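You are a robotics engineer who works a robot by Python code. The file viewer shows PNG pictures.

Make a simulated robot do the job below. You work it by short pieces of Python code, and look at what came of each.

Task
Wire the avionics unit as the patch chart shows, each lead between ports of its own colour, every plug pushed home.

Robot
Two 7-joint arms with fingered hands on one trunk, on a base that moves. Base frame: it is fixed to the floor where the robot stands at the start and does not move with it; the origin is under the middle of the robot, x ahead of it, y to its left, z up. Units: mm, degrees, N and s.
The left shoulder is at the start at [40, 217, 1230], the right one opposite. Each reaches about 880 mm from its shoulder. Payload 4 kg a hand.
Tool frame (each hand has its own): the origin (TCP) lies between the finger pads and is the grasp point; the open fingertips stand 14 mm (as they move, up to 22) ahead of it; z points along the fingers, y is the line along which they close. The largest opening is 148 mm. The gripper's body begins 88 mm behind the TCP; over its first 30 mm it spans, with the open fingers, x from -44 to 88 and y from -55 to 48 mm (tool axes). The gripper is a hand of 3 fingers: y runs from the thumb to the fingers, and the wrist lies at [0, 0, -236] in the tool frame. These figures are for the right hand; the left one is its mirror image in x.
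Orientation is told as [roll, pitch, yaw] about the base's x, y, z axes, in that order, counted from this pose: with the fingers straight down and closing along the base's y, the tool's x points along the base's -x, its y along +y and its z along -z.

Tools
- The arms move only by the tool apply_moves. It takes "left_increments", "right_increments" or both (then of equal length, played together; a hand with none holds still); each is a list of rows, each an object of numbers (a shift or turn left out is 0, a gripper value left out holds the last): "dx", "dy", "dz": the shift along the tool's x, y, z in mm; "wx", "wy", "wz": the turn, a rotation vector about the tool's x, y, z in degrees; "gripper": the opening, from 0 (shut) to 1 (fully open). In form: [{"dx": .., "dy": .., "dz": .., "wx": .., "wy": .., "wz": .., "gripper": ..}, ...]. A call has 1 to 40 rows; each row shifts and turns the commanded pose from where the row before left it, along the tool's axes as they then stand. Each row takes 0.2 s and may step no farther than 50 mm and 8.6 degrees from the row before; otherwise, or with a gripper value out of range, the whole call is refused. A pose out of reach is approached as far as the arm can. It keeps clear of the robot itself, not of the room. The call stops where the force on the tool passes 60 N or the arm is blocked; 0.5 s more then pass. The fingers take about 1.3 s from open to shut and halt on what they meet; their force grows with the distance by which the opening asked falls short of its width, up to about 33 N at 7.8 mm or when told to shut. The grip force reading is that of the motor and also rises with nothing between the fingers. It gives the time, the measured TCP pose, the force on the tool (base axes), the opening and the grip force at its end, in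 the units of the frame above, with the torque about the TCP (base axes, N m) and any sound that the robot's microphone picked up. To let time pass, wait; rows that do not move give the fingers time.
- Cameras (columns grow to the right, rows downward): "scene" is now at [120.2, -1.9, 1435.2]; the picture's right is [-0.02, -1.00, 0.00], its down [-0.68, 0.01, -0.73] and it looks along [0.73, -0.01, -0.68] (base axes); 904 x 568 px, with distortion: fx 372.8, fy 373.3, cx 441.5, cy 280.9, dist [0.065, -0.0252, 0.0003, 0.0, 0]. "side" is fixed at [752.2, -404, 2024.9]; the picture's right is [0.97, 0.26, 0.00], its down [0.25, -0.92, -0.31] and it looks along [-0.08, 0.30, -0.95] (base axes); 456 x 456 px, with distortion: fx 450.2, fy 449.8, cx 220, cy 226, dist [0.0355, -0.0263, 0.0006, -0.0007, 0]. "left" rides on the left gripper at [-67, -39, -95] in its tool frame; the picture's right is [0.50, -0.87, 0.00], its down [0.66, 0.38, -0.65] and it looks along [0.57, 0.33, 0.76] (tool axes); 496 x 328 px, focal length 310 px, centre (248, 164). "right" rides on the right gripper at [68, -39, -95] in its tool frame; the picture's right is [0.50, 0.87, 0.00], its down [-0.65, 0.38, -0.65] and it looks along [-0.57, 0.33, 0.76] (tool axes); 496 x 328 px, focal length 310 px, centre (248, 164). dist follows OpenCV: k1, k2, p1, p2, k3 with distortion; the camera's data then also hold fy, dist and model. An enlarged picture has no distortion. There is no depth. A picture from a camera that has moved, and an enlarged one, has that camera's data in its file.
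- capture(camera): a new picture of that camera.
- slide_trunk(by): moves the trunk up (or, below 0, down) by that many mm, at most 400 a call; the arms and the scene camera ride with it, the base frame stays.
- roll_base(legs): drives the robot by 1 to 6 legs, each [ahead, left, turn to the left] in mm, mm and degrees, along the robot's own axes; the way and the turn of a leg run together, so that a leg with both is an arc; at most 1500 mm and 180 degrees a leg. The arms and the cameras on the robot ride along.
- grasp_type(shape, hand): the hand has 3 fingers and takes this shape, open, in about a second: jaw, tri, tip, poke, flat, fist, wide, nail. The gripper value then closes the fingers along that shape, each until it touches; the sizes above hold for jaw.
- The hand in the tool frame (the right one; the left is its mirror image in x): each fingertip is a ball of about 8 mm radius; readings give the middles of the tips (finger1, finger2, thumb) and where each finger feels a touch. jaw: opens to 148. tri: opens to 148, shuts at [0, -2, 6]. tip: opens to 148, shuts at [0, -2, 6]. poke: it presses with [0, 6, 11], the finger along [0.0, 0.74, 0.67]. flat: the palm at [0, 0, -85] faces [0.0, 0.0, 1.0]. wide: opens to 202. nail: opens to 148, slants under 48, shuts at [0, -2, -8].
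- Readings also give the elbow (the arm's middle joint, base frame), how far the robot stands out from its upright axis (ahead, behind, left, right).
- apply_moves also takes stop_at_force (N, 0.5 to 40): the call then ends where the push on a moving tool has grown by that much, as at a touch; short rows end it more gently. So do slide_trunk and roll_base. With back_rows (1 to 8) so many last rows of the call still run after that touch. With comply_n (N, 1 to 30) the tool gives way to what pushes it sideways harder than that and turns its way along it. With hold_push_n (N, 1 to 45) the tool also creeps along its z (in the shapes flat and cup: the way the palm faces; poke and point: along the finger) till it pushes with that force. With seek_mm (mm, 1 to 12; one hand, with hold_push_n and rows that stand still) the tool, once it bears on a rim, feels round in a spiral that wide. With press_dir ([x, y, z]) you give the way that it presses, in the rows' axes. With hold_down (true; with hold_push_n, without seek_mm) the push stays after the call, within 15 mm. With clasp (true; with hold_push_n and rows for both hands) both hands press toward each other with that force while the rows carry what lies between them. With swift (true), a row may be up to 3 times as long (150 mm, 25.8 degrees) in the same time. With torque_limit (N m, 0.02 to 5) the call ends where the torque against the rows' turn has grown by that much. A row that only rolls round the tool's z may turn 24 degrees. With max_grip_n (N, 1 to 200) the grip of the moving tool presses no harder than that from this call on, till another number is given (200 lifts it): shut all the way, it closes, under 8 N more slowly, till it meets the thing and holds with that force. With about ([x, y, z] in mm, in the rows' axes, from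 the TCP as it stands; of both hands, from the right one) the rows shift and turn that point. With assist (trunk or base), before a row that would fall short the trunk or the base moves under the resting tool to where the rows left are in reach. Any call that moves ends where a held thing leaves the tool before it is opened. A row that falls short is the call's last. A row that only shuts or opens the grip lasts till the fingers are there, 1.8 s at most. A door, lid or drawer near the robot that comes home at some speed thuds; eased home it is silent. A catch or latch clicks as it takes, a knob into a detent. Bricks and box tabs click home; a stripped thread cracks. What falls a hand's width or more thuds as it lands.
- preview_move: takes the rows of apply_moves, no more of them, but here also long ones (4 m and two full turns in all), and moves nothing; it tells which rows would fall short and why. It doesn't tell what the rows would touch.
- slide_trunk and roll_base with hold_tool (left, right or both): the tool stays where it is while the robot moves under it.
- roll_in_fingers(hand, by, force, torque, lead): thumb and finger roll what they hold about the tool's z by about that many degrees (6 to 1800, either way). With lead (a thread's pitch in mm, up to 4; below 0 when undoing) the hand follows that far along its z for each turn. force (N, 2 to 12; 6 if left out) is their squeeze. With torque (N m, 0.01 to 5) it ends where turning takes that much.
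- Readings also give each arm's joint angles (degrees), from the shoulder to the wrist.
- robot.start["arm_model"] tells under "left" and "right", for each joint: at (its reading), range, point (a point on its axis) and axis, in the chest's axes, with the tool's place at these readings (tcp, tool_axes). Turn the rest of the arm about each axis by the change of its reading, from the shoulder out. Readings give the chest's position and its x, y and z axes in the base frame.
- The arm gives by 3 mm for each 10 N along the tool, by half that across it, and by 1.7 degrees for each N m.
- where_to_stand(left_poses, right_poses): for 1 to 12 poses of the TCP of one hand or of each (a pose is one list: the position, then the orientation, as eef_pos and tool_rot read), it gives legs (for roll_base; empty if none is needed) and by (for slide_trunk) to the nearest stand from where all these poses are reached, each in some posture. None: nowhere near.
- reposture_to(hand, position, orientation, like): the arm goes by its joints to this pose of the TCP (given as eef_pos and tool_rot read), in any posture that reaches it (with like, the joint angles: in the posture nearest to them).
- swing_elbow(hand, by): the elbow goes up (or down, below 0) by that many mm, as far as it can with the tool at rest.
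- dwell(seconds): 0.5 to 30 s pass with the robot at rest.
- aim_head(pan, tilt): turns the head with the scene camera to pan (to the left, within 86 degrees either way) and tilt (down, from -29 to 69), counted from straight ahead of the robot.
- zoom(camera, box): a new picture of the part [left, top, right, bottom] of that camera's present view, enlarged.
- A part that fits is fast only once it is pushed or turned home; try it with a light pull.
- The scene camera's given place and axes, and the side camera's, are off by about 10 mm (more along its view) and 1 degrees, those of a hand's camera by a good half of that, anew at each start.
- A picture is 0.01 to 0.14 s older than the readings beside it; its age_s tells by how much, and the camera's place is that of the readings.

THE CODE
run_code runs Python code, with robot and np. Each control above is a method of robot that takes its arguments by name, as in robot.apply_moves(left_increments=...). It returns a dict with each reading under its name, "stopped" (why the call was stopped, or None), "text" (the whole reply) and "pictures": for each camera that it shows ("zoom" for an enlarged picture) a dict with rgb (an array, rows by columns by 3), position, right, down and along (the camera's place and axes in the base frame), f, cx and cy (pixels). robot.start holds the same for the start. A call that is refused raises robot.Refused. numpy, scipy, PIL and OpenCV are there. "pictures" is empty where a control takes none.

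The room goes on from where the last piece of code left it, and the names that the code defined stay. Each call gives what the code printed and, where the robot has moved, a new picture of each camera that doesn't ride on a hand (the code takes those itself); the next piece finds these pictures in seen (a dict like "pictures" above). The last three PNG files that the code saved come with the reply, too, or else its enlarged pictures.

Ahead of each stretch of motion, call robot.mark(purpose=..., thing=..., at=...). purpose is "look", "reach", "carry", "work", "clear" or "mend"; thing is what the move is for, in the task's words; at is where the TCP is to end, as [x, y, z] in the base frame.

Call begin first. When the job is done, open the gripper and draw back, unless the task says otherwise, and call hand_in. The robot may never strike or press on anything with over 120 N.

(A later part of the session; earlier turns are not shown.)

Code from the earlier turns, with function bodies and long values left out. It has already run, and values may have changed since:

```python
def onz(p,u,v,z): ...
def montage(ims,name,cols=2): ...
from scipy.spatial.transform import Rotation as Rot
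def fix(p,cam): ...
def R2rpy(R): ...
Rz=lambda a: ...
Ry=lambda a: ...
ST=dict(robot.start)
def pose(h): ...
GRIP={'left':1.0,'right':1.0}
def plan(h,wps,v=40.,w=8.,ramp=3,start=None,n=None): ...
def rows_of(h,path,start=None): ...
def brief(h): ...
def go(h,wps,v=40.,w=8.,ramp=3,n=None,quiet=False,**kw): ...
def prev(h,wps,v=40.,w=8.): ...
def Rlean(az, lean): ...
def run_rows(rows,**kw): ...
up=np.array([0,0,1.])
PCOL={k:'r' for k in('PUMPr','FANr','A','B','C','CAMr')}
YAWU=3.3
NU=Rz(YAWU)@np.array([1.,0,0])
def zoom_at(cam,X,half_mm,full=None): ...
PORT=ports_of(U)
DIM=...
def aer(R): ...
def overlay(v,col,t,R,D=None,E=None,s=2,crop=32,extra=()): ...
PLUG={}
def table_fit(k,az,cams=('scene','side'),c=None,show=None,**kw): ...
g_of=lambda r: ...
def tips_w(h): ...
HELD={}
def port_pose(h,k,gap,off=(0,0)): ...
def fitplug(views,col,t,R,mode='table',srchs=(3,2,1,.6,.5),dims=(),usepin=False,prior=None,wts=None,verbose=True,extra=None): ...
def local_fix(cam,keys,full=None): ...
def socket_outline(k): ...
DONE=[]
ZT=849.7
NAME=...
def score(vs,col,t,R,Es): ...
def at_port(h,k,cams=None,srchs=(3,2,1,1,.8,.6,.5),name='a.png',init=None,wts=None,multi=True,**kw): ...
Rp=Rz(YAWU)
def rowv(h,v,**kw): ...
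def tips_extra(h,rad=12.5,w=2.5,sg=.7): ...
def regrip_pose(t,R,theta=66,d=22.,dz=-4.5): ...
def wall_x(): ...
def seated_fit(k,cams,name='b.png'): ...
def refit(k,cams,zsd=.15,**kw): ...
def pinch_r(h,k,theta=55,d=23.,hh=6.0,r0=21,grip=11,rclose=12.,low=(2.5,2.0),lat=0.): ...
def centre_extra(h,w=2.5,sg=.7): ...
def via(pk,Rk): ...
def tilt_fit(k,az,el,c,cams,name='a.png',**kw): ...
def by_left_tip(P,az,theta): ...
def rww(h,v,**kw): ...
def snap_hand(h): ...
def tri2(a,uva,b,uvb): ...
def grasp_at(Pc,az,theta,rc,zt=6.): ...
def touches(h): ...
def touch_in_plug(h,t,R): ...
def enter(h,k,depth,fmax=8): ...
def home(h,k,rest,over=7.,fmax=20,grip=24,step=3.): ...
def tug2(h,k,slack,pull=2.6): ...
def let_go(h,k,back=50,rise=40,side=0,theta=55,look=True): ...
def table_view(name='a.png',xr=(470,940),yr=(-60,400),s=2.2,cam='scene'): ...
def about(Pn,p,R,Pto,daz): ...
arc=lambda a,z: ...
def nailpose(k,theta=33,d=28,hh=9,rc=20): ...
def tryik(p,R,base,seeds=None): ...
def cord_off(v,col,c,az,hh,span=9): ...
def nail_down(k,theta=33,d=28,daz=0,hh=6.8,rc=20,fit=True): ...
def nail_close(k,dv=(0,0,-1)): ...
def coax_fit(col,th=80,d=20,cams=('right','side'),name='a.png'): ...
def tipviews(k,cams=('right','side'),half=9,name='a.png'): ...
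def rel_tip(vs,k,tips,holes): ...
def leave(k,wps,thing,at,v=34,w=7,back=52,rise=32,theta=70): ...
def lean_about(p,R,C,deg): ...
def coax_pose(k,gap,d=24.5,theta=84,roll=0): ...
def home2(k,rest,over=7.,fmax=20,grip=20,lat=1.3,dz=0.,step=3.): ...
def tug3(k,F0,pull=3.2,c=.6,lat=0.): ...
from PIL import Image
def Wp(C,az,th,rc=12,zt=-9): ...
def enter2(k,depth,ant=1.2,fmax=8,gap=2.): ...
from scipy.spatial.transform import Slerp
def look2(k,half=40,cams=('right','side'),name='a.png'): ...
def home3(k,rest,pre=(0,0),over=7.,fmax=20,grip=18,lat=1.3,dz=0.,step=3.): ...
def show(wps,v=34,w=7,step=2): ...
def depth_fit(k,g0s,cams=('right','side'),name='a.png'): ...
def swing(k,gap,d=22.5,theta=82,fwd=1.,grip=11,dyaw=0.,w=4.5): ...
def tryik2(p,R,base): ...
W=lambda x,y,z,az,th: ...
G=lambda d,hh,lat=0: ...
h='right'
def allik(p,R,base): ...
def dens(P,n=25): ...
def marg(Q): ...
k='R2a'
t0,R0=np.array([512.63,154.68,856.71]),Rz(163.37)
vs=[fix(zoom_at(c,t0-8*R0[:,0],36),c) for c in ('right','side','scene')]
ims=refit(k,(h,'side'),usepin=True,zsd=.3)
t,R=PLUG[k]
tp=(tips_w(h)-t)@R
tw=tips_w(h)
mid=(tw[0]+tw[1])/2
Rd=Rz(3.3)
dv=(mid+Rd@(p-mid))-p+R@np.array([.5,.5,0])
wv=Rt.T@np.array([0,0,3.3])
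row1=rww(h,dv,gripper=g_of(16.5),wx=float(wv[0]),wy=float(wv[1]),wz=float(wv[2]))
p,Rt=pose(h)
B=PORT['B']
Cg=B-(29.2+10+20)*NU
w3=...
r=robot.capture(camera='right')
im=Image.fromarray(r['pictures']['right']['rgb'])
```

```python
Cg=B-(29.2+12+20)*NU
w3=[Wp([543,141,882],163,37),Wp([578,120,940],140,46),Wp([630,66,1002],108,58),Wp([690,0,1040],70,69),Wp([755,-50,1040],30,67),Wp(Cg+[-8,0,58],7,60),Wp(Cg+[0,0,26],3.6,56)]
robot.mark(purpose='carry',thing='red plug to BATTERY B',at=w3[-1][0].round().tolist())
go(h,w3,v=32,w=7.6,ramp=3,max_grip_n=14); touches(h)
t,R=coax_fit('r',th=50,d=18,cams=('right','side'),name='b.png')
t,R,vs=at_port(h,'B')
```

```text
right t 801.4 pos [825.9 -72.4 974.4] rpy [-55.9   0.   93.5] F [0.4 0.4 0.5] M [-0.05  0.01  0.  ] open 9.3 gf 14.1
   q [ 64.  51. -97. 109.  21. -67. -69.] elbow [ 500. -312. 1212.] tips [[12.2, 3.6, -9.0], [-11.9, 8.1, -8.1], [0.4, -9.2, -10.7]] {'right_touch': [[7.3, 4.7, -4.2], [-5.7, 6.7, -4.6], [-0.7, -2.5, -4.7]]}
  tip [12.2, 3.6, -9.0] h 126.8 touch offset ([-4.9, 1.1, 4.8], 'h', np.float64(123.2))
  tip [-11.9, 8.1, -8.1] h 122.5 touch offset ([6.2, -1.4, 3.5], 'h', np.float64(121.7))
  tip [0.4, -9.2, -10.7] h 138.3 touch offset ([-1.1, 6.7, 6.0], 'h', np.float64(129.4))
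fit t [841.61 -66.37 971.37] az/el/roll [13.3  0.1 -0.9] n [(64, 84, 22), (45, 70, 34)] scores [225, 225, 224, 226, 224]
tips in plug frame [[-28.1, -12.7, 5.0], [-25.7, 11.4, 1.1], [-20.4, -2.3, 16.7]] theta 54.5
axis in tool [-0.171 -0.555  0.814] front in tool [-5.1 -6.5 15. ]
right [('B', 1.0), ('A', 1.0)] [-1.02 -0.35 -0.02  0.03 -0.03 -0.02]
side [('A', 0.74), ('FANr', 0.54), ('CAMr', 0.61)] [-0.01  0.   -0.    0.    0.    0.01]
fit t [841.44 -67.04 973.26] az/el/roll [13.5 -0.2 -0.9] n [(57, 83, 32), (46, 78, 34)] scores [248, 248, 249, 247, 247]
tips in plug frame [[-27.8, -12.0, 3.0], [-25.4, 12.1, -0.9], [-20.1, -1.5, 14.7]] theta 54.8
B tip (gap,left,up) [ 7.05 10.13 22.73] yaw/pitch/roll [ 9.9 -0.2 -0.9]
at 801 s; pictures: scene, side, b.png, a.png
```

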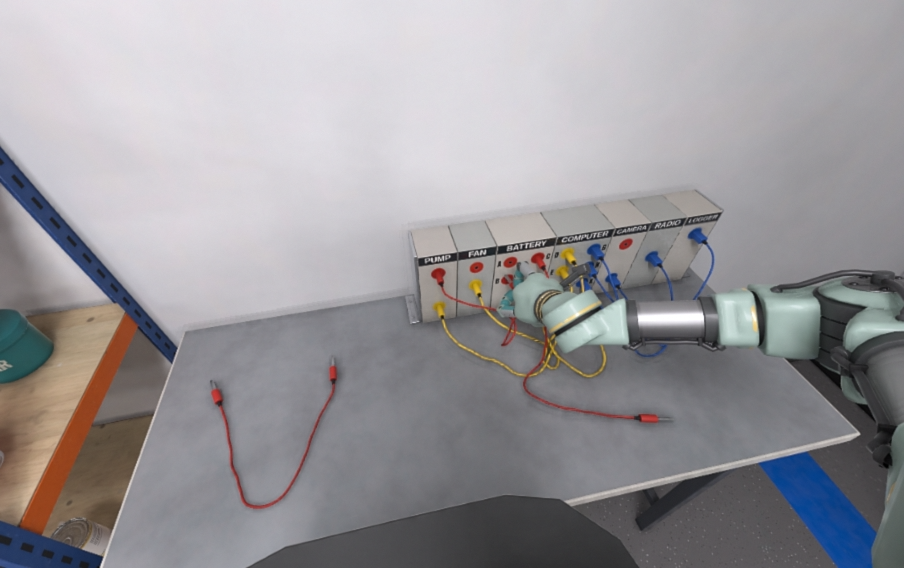

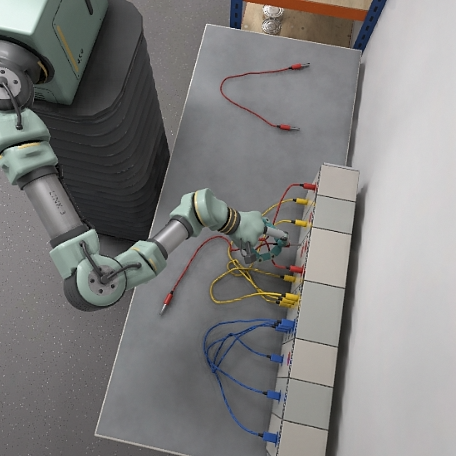

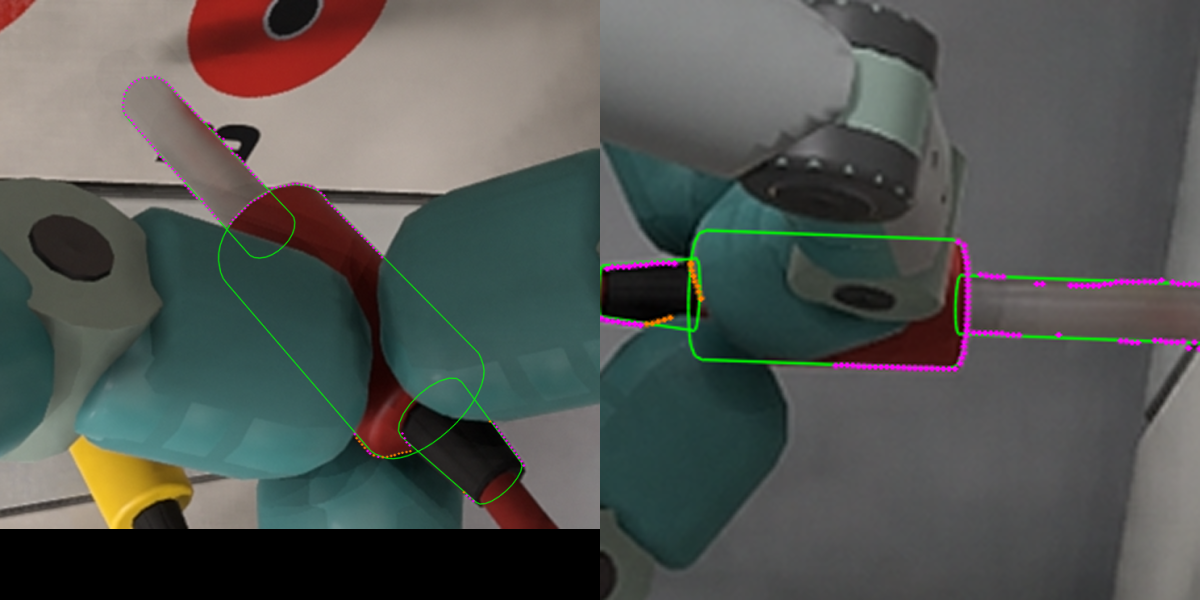

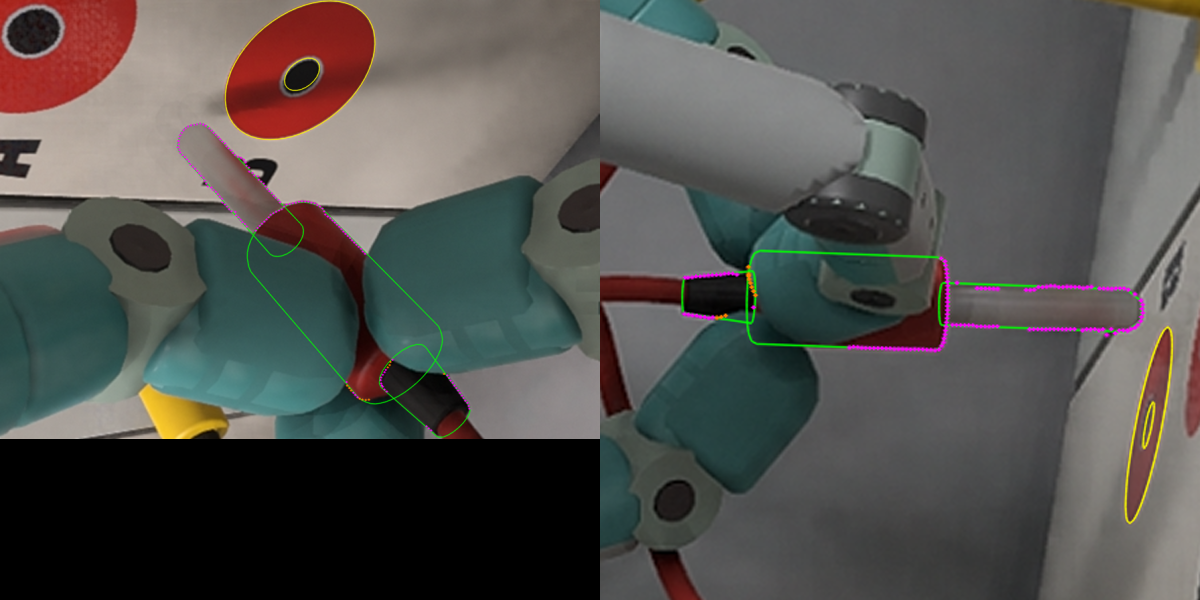

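```python
k='B'
pp,RR=port_pose(h,k,5); print(pp.round(1),R2rpy(RR).round(1))
t_=prev(h,[(pp,RR,None),(pp+16*NU,RR,None),(pp+12*NU,Rlean(YAWU,81),None)],8,4)
if 'every row is in reach' in t_:
    robot.mark(purpose='carry',thing='red plug to BATTERY B',at=pp.round().tolist())
    go(h,[(pp,RR,None)],v=10,w=4,ramp=2); touches(h)
    t,R,vs=at_port(h,k)
```

```text
[827.1 -74.7 951.5] [-56.1   0.   83.6]
15 rows: every row is in reach
right fingertips at the last pose, as now bent (base frame): [[831.0, -87.0, 950.0], [830.0, -63.0, 947.0], [830.0, -75.0, 963.0]]
right t 802.9 pos [827.3 -74.3 953.7] rpy [-56.    0.1  83.8] F [ 1.  -0.4  0.2] M [-0.01  0.    0.03] open 8.8 gf 13.8
   q [ 59.  46. -94. 106.  24. -80. -60.] elbow [ 512. -287. 1184.] tips [[12.6, 1.6, -9.2], [-11.9, 8.1, -8.1], [-0.6, -7.9, -12.1]] {'right_touch': [[6.0, 2.4, -3.4], [-6.5, 6.9, -2.5], [0.2, -2.1, -5.0]]}
  tip [12.6, 1.6, -9.2] h 107.8 touch offset ([-6.6, 0.8, 5.8], 'h', np.float64(103.9))
  tip [-11.9, 8.1, -8.1] h 101.8 touch offset ([5.4, -1.2, 5.6], 'h', np.float64(99.7))
  tip [-0.6, -7.9, -12.1] h 117.3 touch offset ([0.8, 5.8, 7.1], 'h', np.float64(108.5))
right [('B', 0.92), ('A', 1.0)] [ 0.52 -1.48  0.51  0.02  0.02  0.02]
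side [('B', 0.72), ('A', 0.74), ('FANr', 0.49), ('CAMr', 0.61)] [-0.01  0.   -0.01  0.   -0.    0.01]
fit t [844.23 -70.69 951.73] az/el/roll [ 7.   1.7 -1. ] n [(49, 78, 25), (54, 85, 22)] scores [239, 239, 238, 239, 238]
tips in plug frame [[-28.2, -11.9, 6.5], [-25.5, 12.6, 0.8], [-22.1, 0.1, 16.0]] theta 52.1
B tip (gap,left,up) [4.13 3.02 2.16] yaw/pitch/roll [ 3.4  1.7 -1. ]
at 803 s; pictures: scene, side, a.png
```

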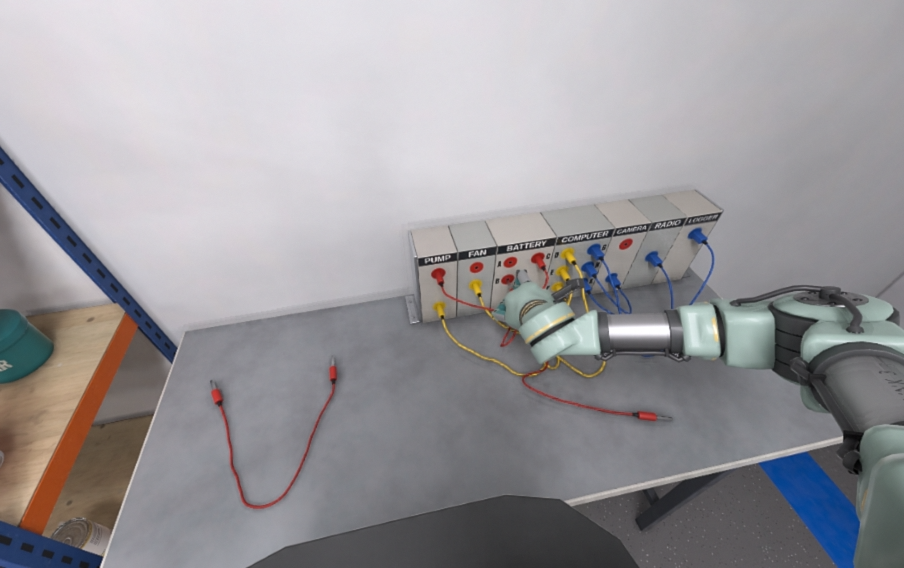

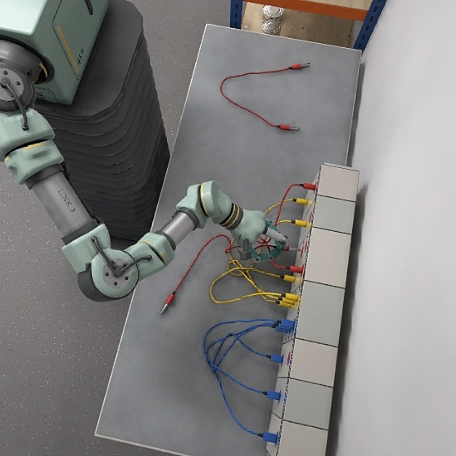

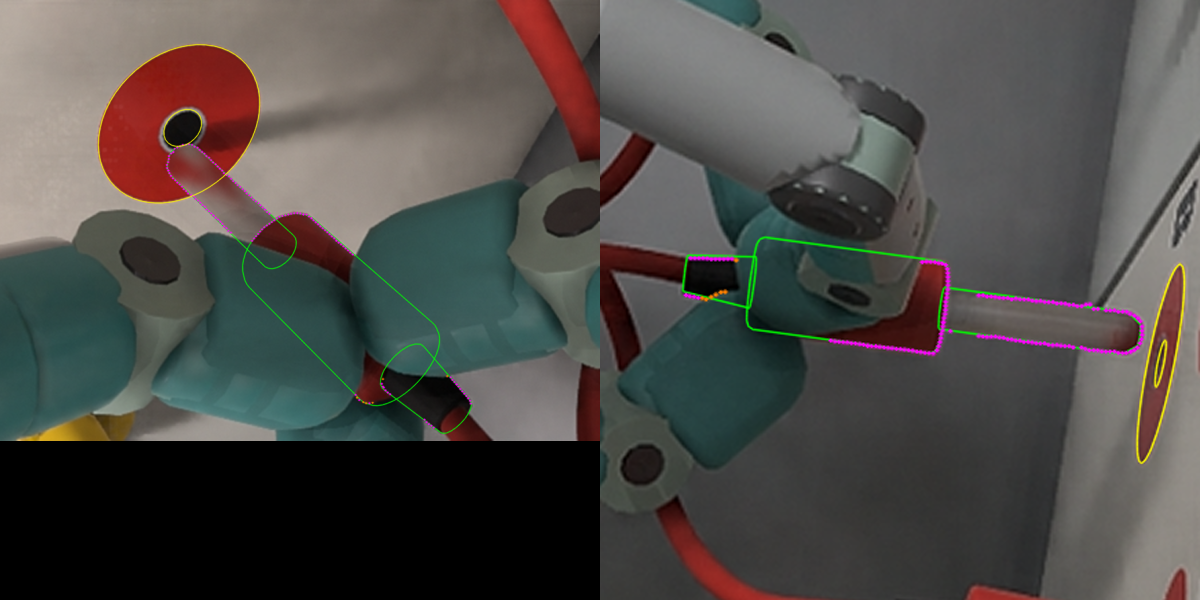

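```python
def enter3(k,depth,off=(0,0),ant=0.,fmax=8,gap=2.5,step=3.5):
    col=HELD[h][0]; PL=DIM[col]['PL']; pp,RR=port_pose(h,k,gap,off); C=pp+RR@np.array([0,0,-4.]); pp,RR=lean_about(pp,RR,C,ant)
    robot.mark(purpose='work',thing='push the plug home in '+NAME[k],at=(pp+(gap+PL)*NU).round().tolist())
    p0,R0=pose(h); ang=np.degrees(Rot.from_matrix(R0.T@RR).magnitude()); n=max(1,int(np.ceil(max(ang/3.,np.linalg.norm(pp-p0)/4.))))
    print('correction',(Rp.T@(pp-p0)).round(1),round(ang,1),n)
    sl=Slerp([0,1],Rot.from_matrix([R0,RR])); path=[(p0+(pp-p0)*(i+1)/n,sl((i+1)/n).as_matrix(),GRIP[h]) for i in range(n)]
    m=int(np.ceil((gap+depth)/step)); path+=[(pp+NU*(gap+depth)*(i+1)/m,RR,GRIP[h]) for i in range(m)]
    res=run_rows({h:rows_of(h,path)},stop_at_force=fmax); adv=Rp.T@(pose(h)[0]-pp); F=Rp.T@np.array(ST[h+'_wrist_force'])
    print('entered: depth',(adv-[gap,0,0]).round(1),'of',depth,'F',F.round(1)); return (not res['stopped']),adv[0]-gap
ok,dep=enter3(k,16,off=(-.8,-.6),gap=3.); brief(h); touches(h)
look2(k)
```

```text
correction [ 1.  -1.1 -1.4] 3.8 2
STOP: stopped in row 8 (right hand): the held thing left the tool; the commanded pose is now the measured one ['stopped in row 8 (right hand): the held thing left the tool; the commanded pose is now the measured one']
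entered: depth [12.2  2.3  1. ] of 16 F [-4.2  2.1  2.3]
right t 805.3 pos [843.4 -72.1 953.3] rpy [-53.9  -0.4  80.6] F [-4.3  1.8  2.3] M [ 0.02  0.09 -0.04] open 3.9 gf 12.0
   q [ 60.  43. -92. 102.  29. -81. -61.] elbow [ 520. -275. 1186.] tips [[9.7, -1.1, -10.1], [-8.9, 8.0, -7.8], [0.8, -4.5, -12.8]] {'right_touch': [None, [-1.0, 10.2, -0.4], None]}
  tip [9.7, -1.1, -10.1] h 110.4 touch offset None
  tip [-8.9, 8.0, -7.8] h 101.8 touch offset ([7.9, 2.2, 7.4], 'h', np.float64(95.6))
  tip [0.8, -4.5, -12.8] h 114.8 touch offset None
at 807 s; pictures: scene, side, a.png
```

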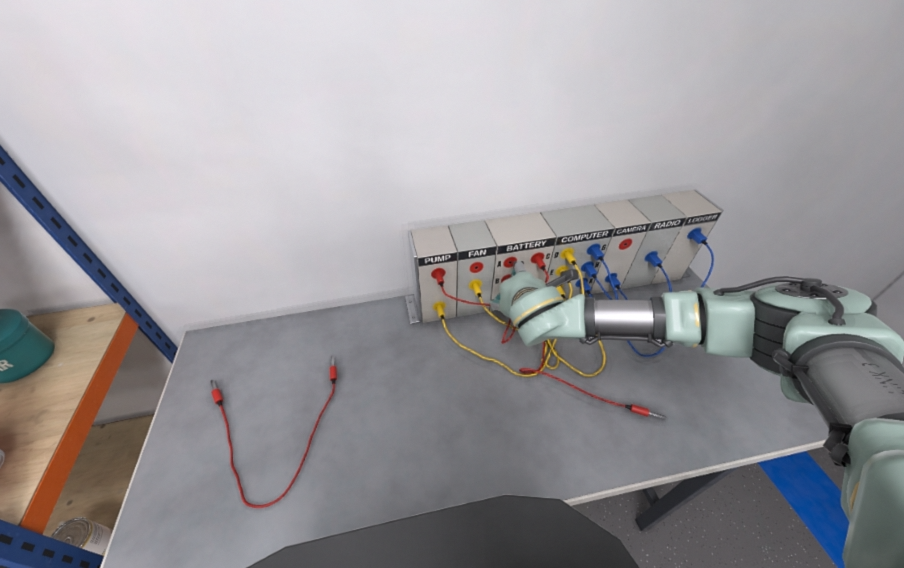

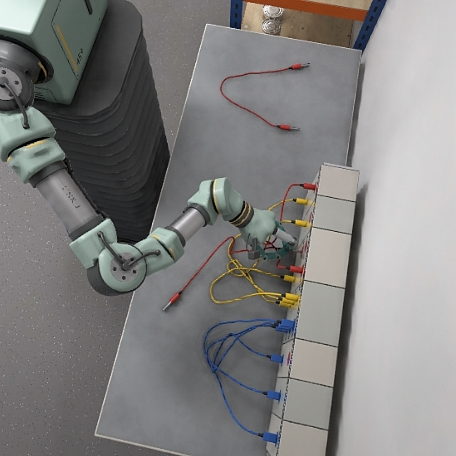

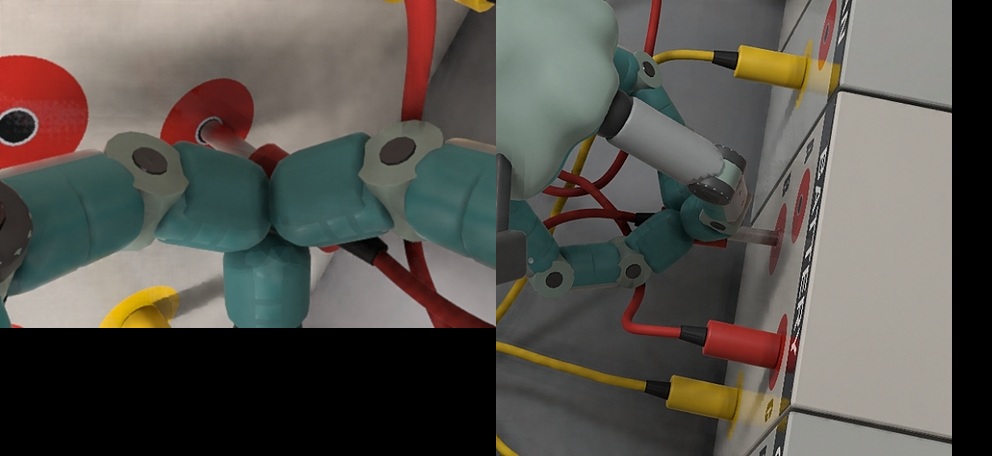

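```python
near=[j for j in sorted(PORT,key=lambda j:np.linalg.norm(PORT[j]-PORT[k])) if j not in DONE][:6]; vs=[]
for cam in (h,'side'):
    mk,full,ob,d=local_fix(cam,near); print(cam,ob,d.round(2)); vs.append(mk(zoom_at(cam,PORT[k]-30*NU-8*up,40,full)))
best=None
for dep in (1,4):
  for el in (8,16,24):
    Ri=Rp@Ry(-el); ti=PORT[k]+dep*NU-29.2*Ri[:,0]
    out=fitplug(vs,'r',ti,Ri,mode='free',usepin=True,srchs=(4,3,2,1,1,.6,.5),verbose=False)
    if out[3] is None: continue
    s=score(vs,'r',out[0],out[1],out[3]); o=Rp.T@(out[0]+29.2*out[1][:,0]-PORT[k]); print(dep,el,round(s),o.round(1),aer(Rp.T@out[1]).round(1))
    if best is None or s>best[0]: best=(s,out)
t,R,D,Es=best[1]
montage([overlay(v,'r',t,R,D,E[0],s=2,extra=socket_outline(k),crop=48) for v,E in zip(vs,Es)],'a.png',2)
montage([np.asarray(zoom_at(c,PORT[k]-14*NU,20)['rgb']) for c in (h,'side')],'b.png',2)
print(((tips_w(h)-t)@R).round(1)); touch_in_plug(h,t,R)
```

```text
right [('B', 0.57), ('A', 0.62)] [-0.32 -0.32 -0.12  0.02 -0.02 -0.  ]
side [('B', 0.33), ('A', 0.75), ('FANr', 0.49), ('CAMr', 0.64)] [-0.01  0.    0.   -0.    0.    0.01]
1 8 71 [  4.2   5.1 -10.1] [ 7.7 -5.4 -0.2]
1 16 100 [ 2.2  1.1 -2.3] [ 2.7  4.  -0.5]
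1 24 104 [ 1.4 -0.1  1. ] [-3.9 23.8  1.6]
4 8 131 [  8.8   4.9 -14.6] [ 5.7 -7.5 -0. ]
4 16 123 [  8.    6.4 -19.7] [  7.1 -12.1  -0.3]
4 24 100 [  6.6   4.1 -11.9] [ 4.5 -3.6 -0.8]
[[-27.   -7.5  17. ]
 [-23.2  11.3   8.8]
 [-24.9   0.9  21.7]]
touch in plug frame [None, [-20.5, 2.3, 3.0], None]
at 808 s; pictures: a.png, b.png
```

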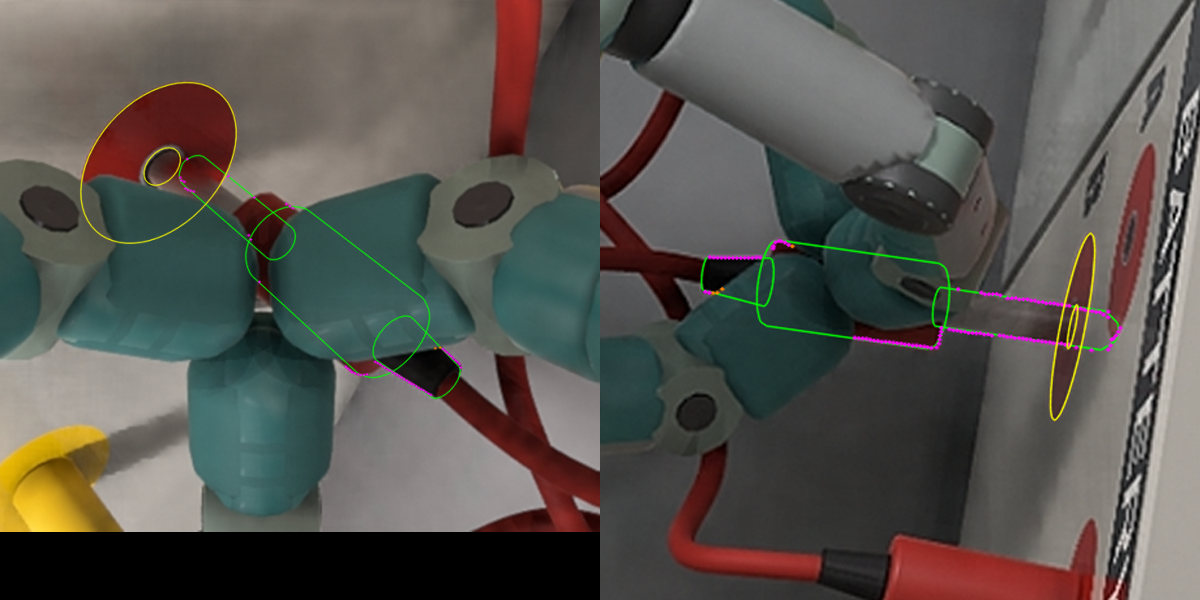

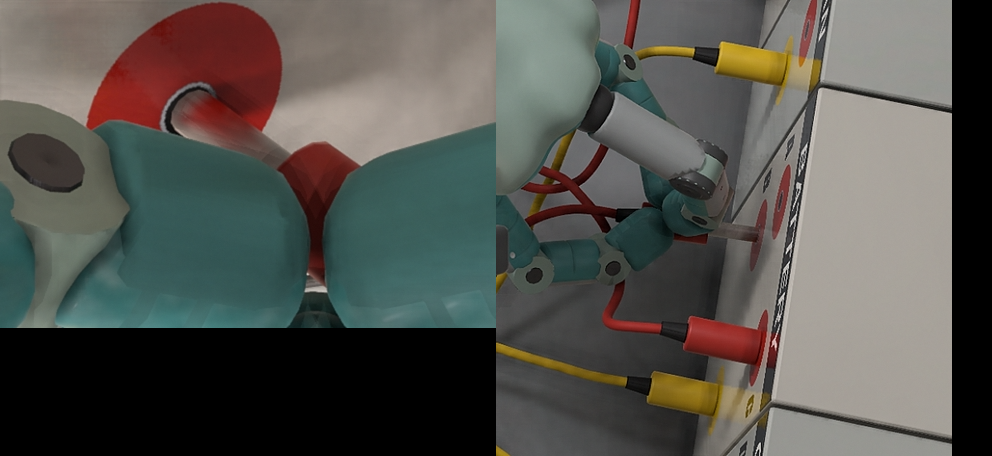

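```python
def mouth_fit(k,starts=((8,6),(8,12),(10,3)),cams=('right','side'),name='a.png',col=None):
    col=col or PCOL[k]; PL=DIM[col]['PL']
    near=[j for j in sorted(PORT,key=lambda j:np.linalg.norm(PORT[j]-PORT[k])) if j not in DONE][:6]; vs=[]
    for cam in cams:
        mk,full,ob,d=local_fix(cam,near); vs.append(mk(zoom_at(cam,PORT[k]-30*NU-4*up,36,full)))
    ex=lambda t,R: (R.T@(PORT[k]-t))[1:]/.08
    best=None
    for dep,el in starts:
        Ri=Rp@Ry(-el); ti=PORT[k]-(PL-dep)*Ri[:,0]
        out=fitplug(vs,col,ti,Ri,mode='free',usepin=False,srchs=(3,2,1,1,.6,.5),verbose=False,extra=ex)
        if out[3] is None: continue
        s=score(vs,col,out[0],out[1],out[3]); print(dep,el,round(s),'depth',round(PL-(out[1].T@(PORT[k]-out[0]))[0],1),aer(Rp.T@out[1]).round(1))
        if best is None or s>best[0]: best=(s,out)
    t,R,D,Es=best[1]
    montage([overlay(v,col,t,R,D,E[0],s=2,extra=socket_outline(k),crop=44) for v,E in zip(vs,Es)],name,len(vs))
    print('tips in plug frame',((tips_w(h)-t)@R).round(1).tolist()); touch_in_plug(h,t,R); return t,R
t,R=mouth_fit(k); print('tips rel port',((tips_w(h)-PORT[k])@Rp).round(1).tolist(),(Rp.T@np.array(ST[h+'_wrist_force'])).round(1))
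```

```text
8 6 103 depth 9.2 [ 1.6  6.4 -0.2]
8 12 103 depth 9.2 [ 1.6  6.5 -0.2]
10 3 103 depth 9.2 [ 1.6  6.4 -0.1]
tips in plug frame [[-22.6, -6.7, 14.4], [-22.2, 12.3, 5.8], [-20.0, 1.9, 18.6]]
touch in plug frame [None, [-20.4, 3.5, -0.7], None]
tips rel port [[-43.7, -7.8, 9.6], [-42.9, 11.1, 1.0], [-41.9, 0.8, 14.0]] [-4.2  2.1  2.3]
at 808 s; pictures: a.png
```

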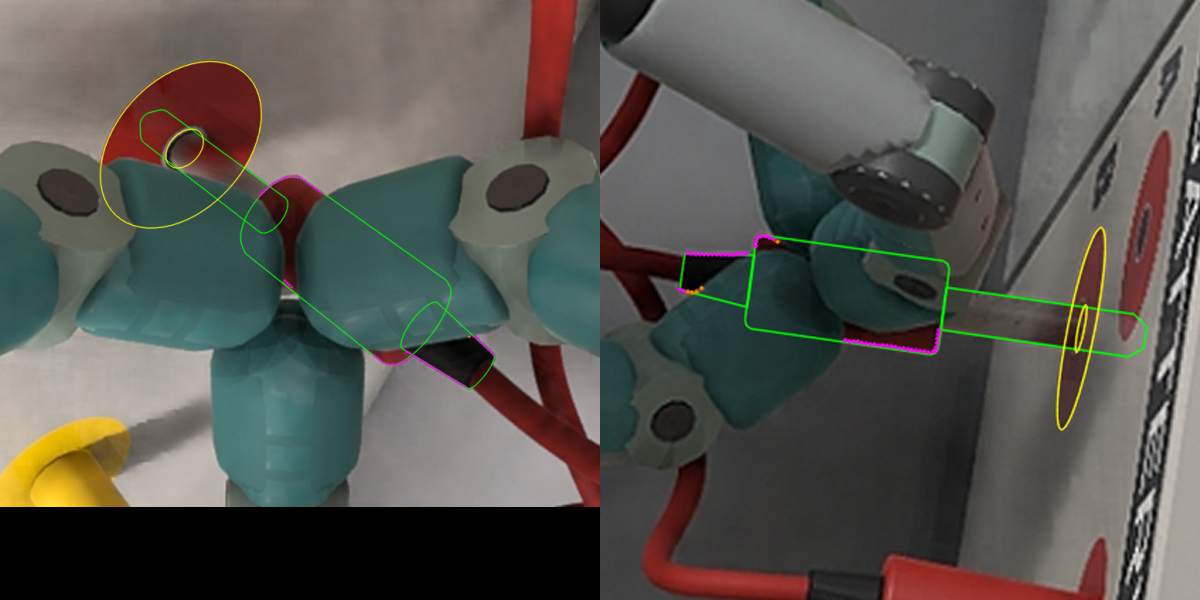

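```python
gapB=20.0; X=PORT[k]-(gapB+21.5)*NU+Rp@np.array([0,-.8,-2.5]); R2=Rlean(YAWU-2,80); p2=X-R2@np.array([0,0.,-4.5])
p,Rt=pose(h); print((Rp.T@(p2-p)).round(1))
r=prev(h,[(p2,R2,None),(p2+26*NU,R2,None)],6,5)
if 'every row is in reach' in r:
    robot.mark(purpose='mend',thing='new grip on the red plug in BATTERY B',at=p2.round().tolist())
    GRIP[h]=g_of(22); path=plan(h,[(p2,R2,None)],v=5,w=5,ramp=2)
    run_rows({h:[dict(dx=0.,gripper=g_of(19)),dict(dx=0.,gripper=g_of(22))]+rows_of(h,path)}); brief(h); touches(h)
    t,R=mouth_fit(k); print('tips rel port',((tips_w(h)-PORT[k])@Rp).round(1).tolist(),(Rp.T@np.array(ST[h+'_wrist_force'])).round(1))
```

```text
[-2.9 -0.9 -6.1]
13 rows: every row is in reach
right fingertips at the last pose, as now bent (base frame): [[859.0, -81.0, 942.0], [859.0, -63.0, 942.0], [862.0, -72.0, 957.0]]
right t 812.6 pos [841.2 -72.7 945.4] rpy [-80.1  -0.1  91.6] F [ 0.2 -0.7  2.1] M [-0.03  0.05  0.  ] open 28.0 gf 0.1
   q [ 48.  45. -95.  94. -21. -72. -42.] elbow [ 485. -285. 1140.] tips [[19.3, 11.0, -8.2], [-18.5, 11.2, -8.1], [0.2, -22.2, -8.0]] {}
8 6 235 depth 8.8 [ 0.3  2.6 -0. ]
8 12 235 depth 8.8 [ 0.3  2.6 -0. ]
10 3 235 depth 8.8 [ 0.3  2.6 -0. ]
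tips in plug frame [[-27.4, -19.2, -12.4], [-25.8, 18.6, -12.6], [-19.2, -0.4, 20.0]]
touch in plug frame []
tips rel port [[-47.1, -19.4, -14.5], [-45.7, 18.4, -14.7], [-40.5, -0.6, 18.2]] [ 0.2 -0.7  2.1]
at 816 s; pictures: scene, side, a.png
```

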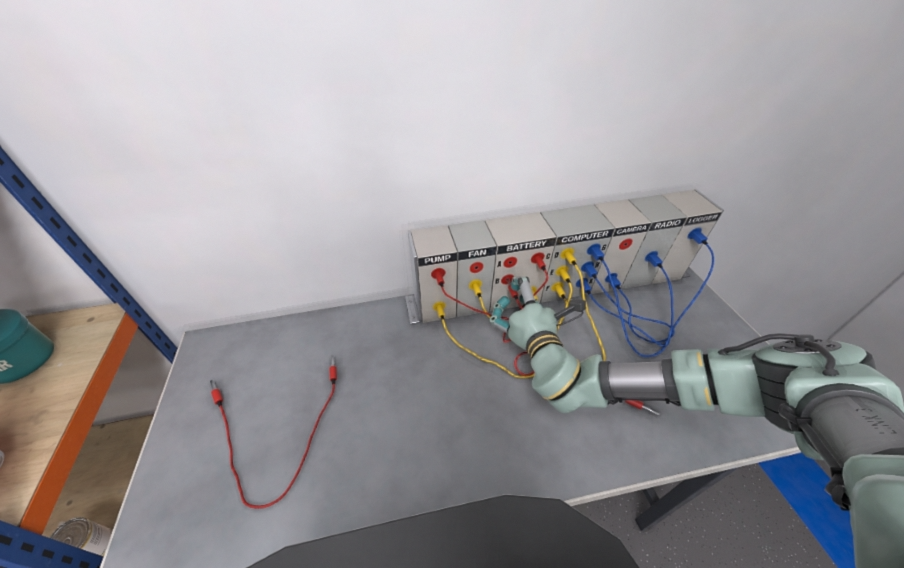

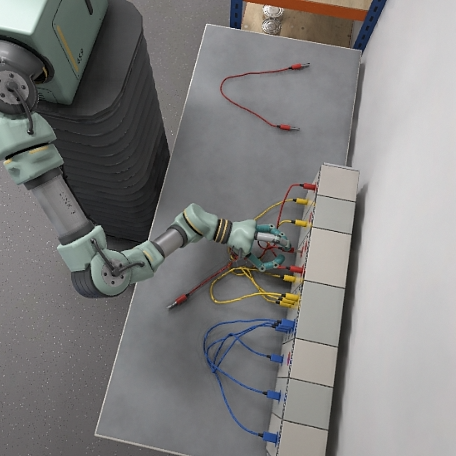

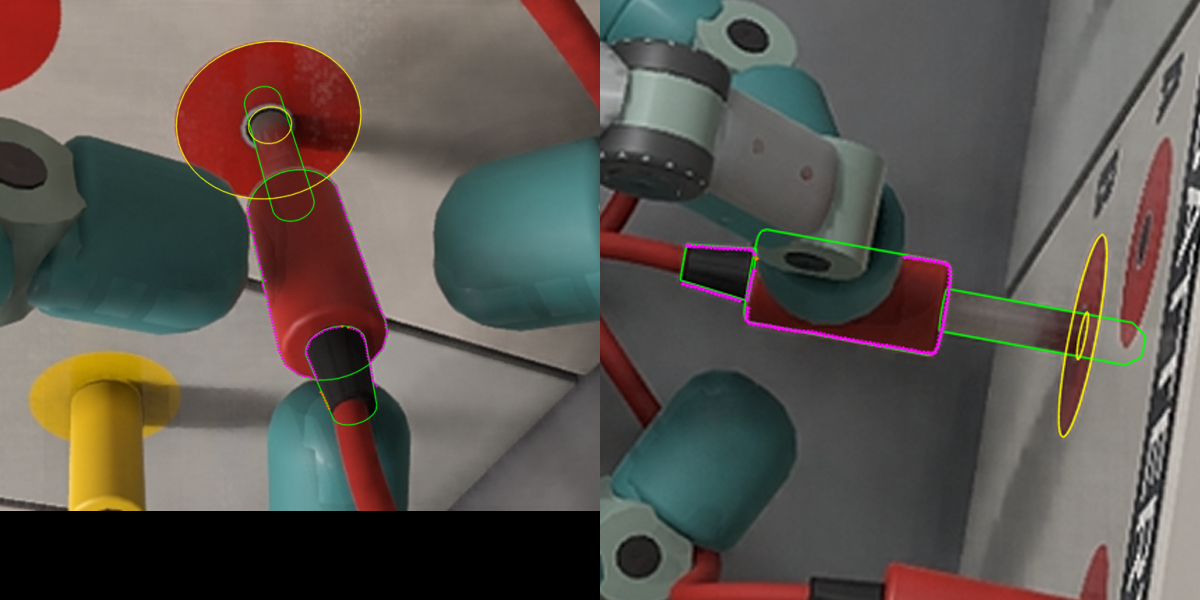

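```python
run_rows({h:[rowv(h,[1.0,.5,2.4],gripper=g_of(16)),dict(dx=0.,gripper=g_of(9)),dict(dx=0.),dict(dx=0.)]},max_grip_n=20); brief(h); touches(h)
t,R=mouth_fit(k,starts=((9,2),(11,1))); print('tips rel port',((tips_w(h)-PORT[k])@Rp).round(1).tolist(),(Rp.T@np.array(ST[h+'_wrist_force'])).round(1))
```

```text
right t 817.5 pos [844.5 -71.8 948.5] rpy [-80.4  -0.1  91.5] F [-0.3 -0.7  2.8] M [ 0.   -0.13 -0.01] open 9.7 gf 20.3
   q [ 48.  44. -95.  94. -21. -72. -42.] elbow [ 483. -280. 1139.] tips [[10.2, 3.2, -9.3], [-10.6, 6.9, -7.7], [0.1, -12.5, -7.5]] {'right_touch': [[4.6, 3.2, -8.3], [-7.2, 4.3, -8.4], [-2.1, -8.0, -2.0]]}
  tip [10.2, 3.2, -9.3] h 97.2 touch offset ([-5.6, 0.0, 1.0], 'h', np.float64(97.0))
  tip [-10.6, 6.9, -7.7] h 93.3 touch offset ([3.4, -2.6, -0.7], 'h', np.float64(96.0))
  tip [0.1, -12.5, -7.5] h 112.4 touch offset ([-2.2, 4.5, 5.5], 'h', np.float64(107.0))
9 2 138 depth 8.7 [-1.6 -0.1  0. ]
11 1 138 depth 8.7 [-1.6 -0.1  0. ]
tips in plug frame [[-22.4, -10.9, -3.7], [-21.2, 9.9, -7.6], [-17.9, -0.9, 11.5]]
touch in plug frame [[-21.3, -5.4, -3.8], [-21.5, 6.5, -4.9], [-13.2, 1.3, 6.2]]
tips rel port [[-43.2, -9.6, -3.6], [-41.4, 11.1, -7.5], [-38.4, 0.3, 11.6]] [-0.3 -0.7  2.8]
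at 818 s; pictures: scene, side, a.png
```

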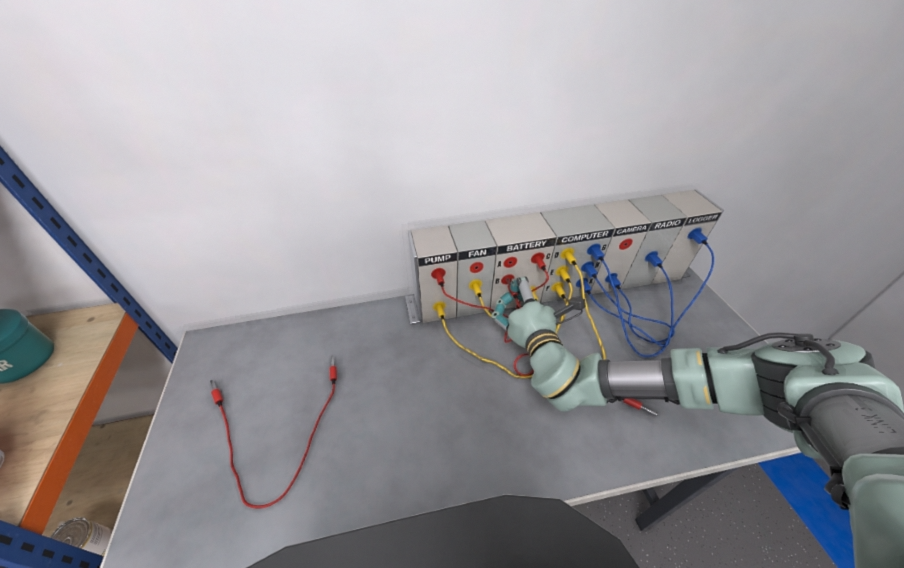

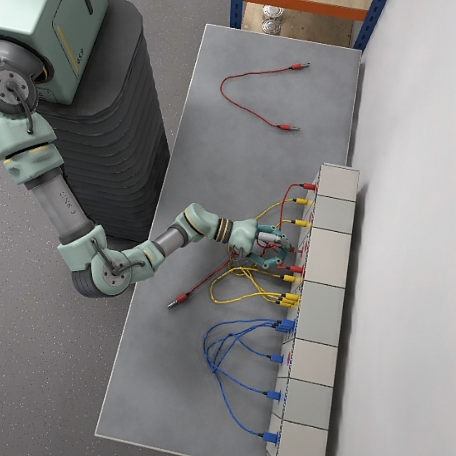

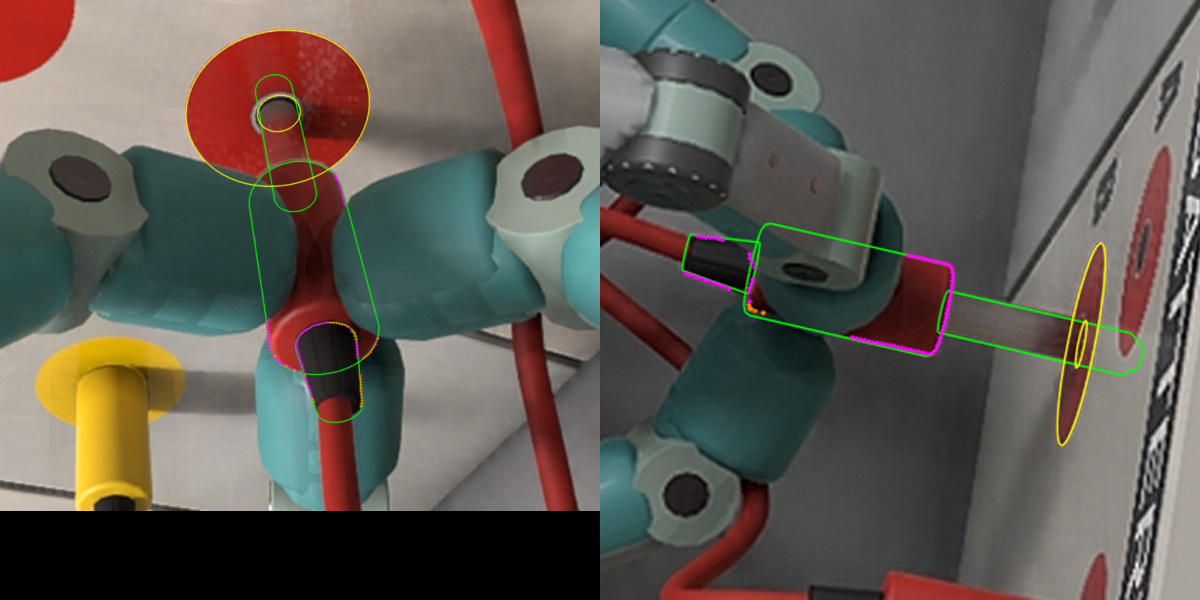

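```python
robot.mark(purpose='work',thing='push the plug home in '+NAME[k],at=(pose(h)[0]+21*NU).round().tolist())
ok,F=home3(k,20.5,pre=(-1.,0.),lat=1.0,step=3.5,grip=23,over=8.); print(ok)
if ok: tug3(k,F[0],pull=4.5,lat=1.0)
t,R,vs=seated_fit(k,('side',),name='b.png'); look2(k)
```

```text
STOP: None ['heard: snap']
pushed: adv [20.5 -1.8 -1. ] of 20.5 F [-11.1  -0.3   5. ] gf 23.4 tips rel port [[-22.6, -11.5, -4.6], [-21.8, 9.4, -8.1], [-19.9, -1.8, 10.9]]
True
pull: moved [-1.4  1.7  1.8] F [1.9 2.  2.8]
B front of the body off the face by -0.0
at 821 s; pictures: scene, side, b.png, a.png
```

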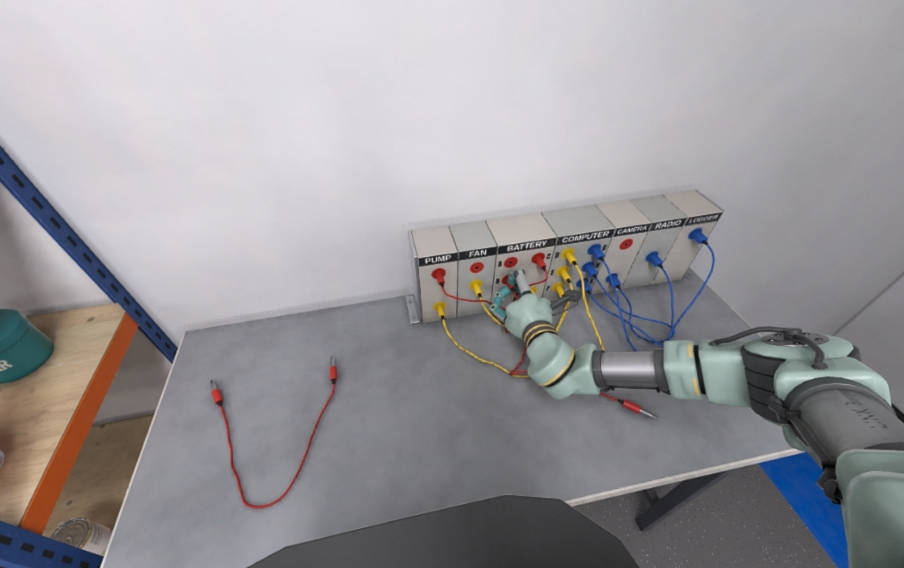

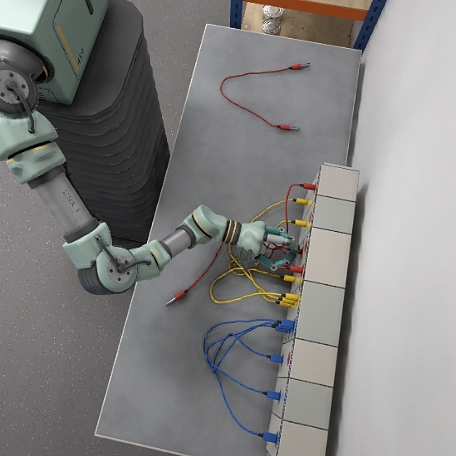

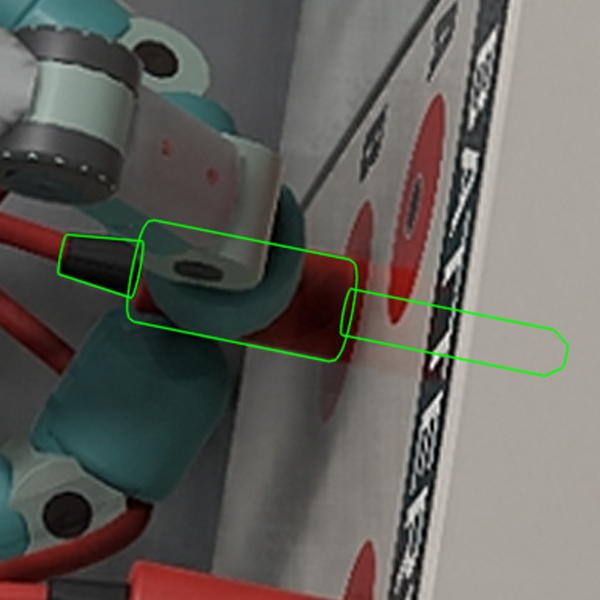

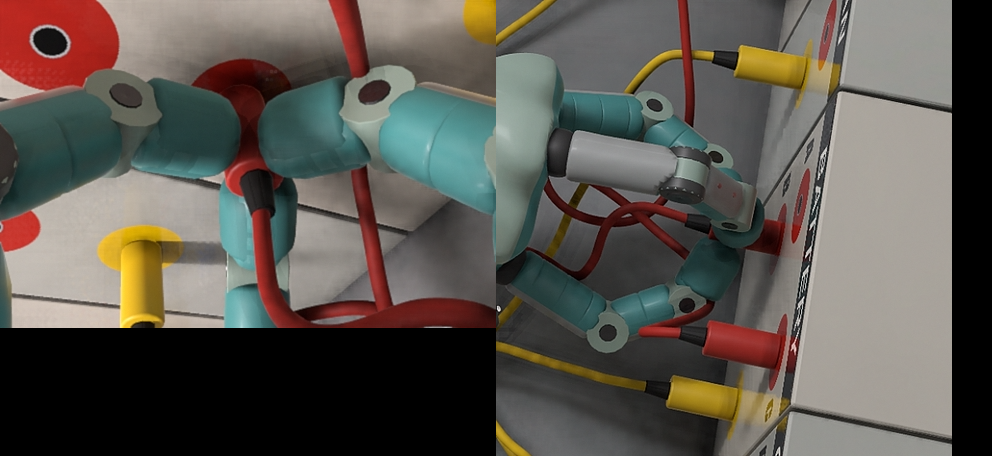

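```python
p0=pose(h)[0]; run_rows({h:[rowv(h,[-1.4,-.5,0]),rowv(h,[-1.4,-.5,0])]+[dict(dx=0.)]*3}); print((Rp.T@(pose(h)[0]-p0)).round(1),(Rp.T@np.array(ST[h+'_mean force'])).round(1))
pS=fix(robot.capture(camera='side')['pictures']['side'],'side'); c=onz(pS,179,296,ZT+7); print(c.round())
ims=table_fit('R2b',-125,('side','scene'),c=c,usepin=True,srchs=(6,5,4,3,2,1,.6,.5),prior=[20,20,.1,.01,.01,30]); montage(ims,'a.png',2)
seated_fit('B',('side',),name=None);
```

```text
[-0.5 -2.2  0.2] [8.1 2.7 0.6]
[ 608. -241.  857.]
fit t [ 600.35 -249.51  857.07] az/el/roll [-128.44    0.     -0.  ] n [(101, 63, 14), (178, 130, 40)] rms 0.37 sd [0.05 0.05 0.07 0.01 0.01 0.12] {}
B front of the body off the face by 0.1
at 823 s; pictures: scene, side, a.png
```

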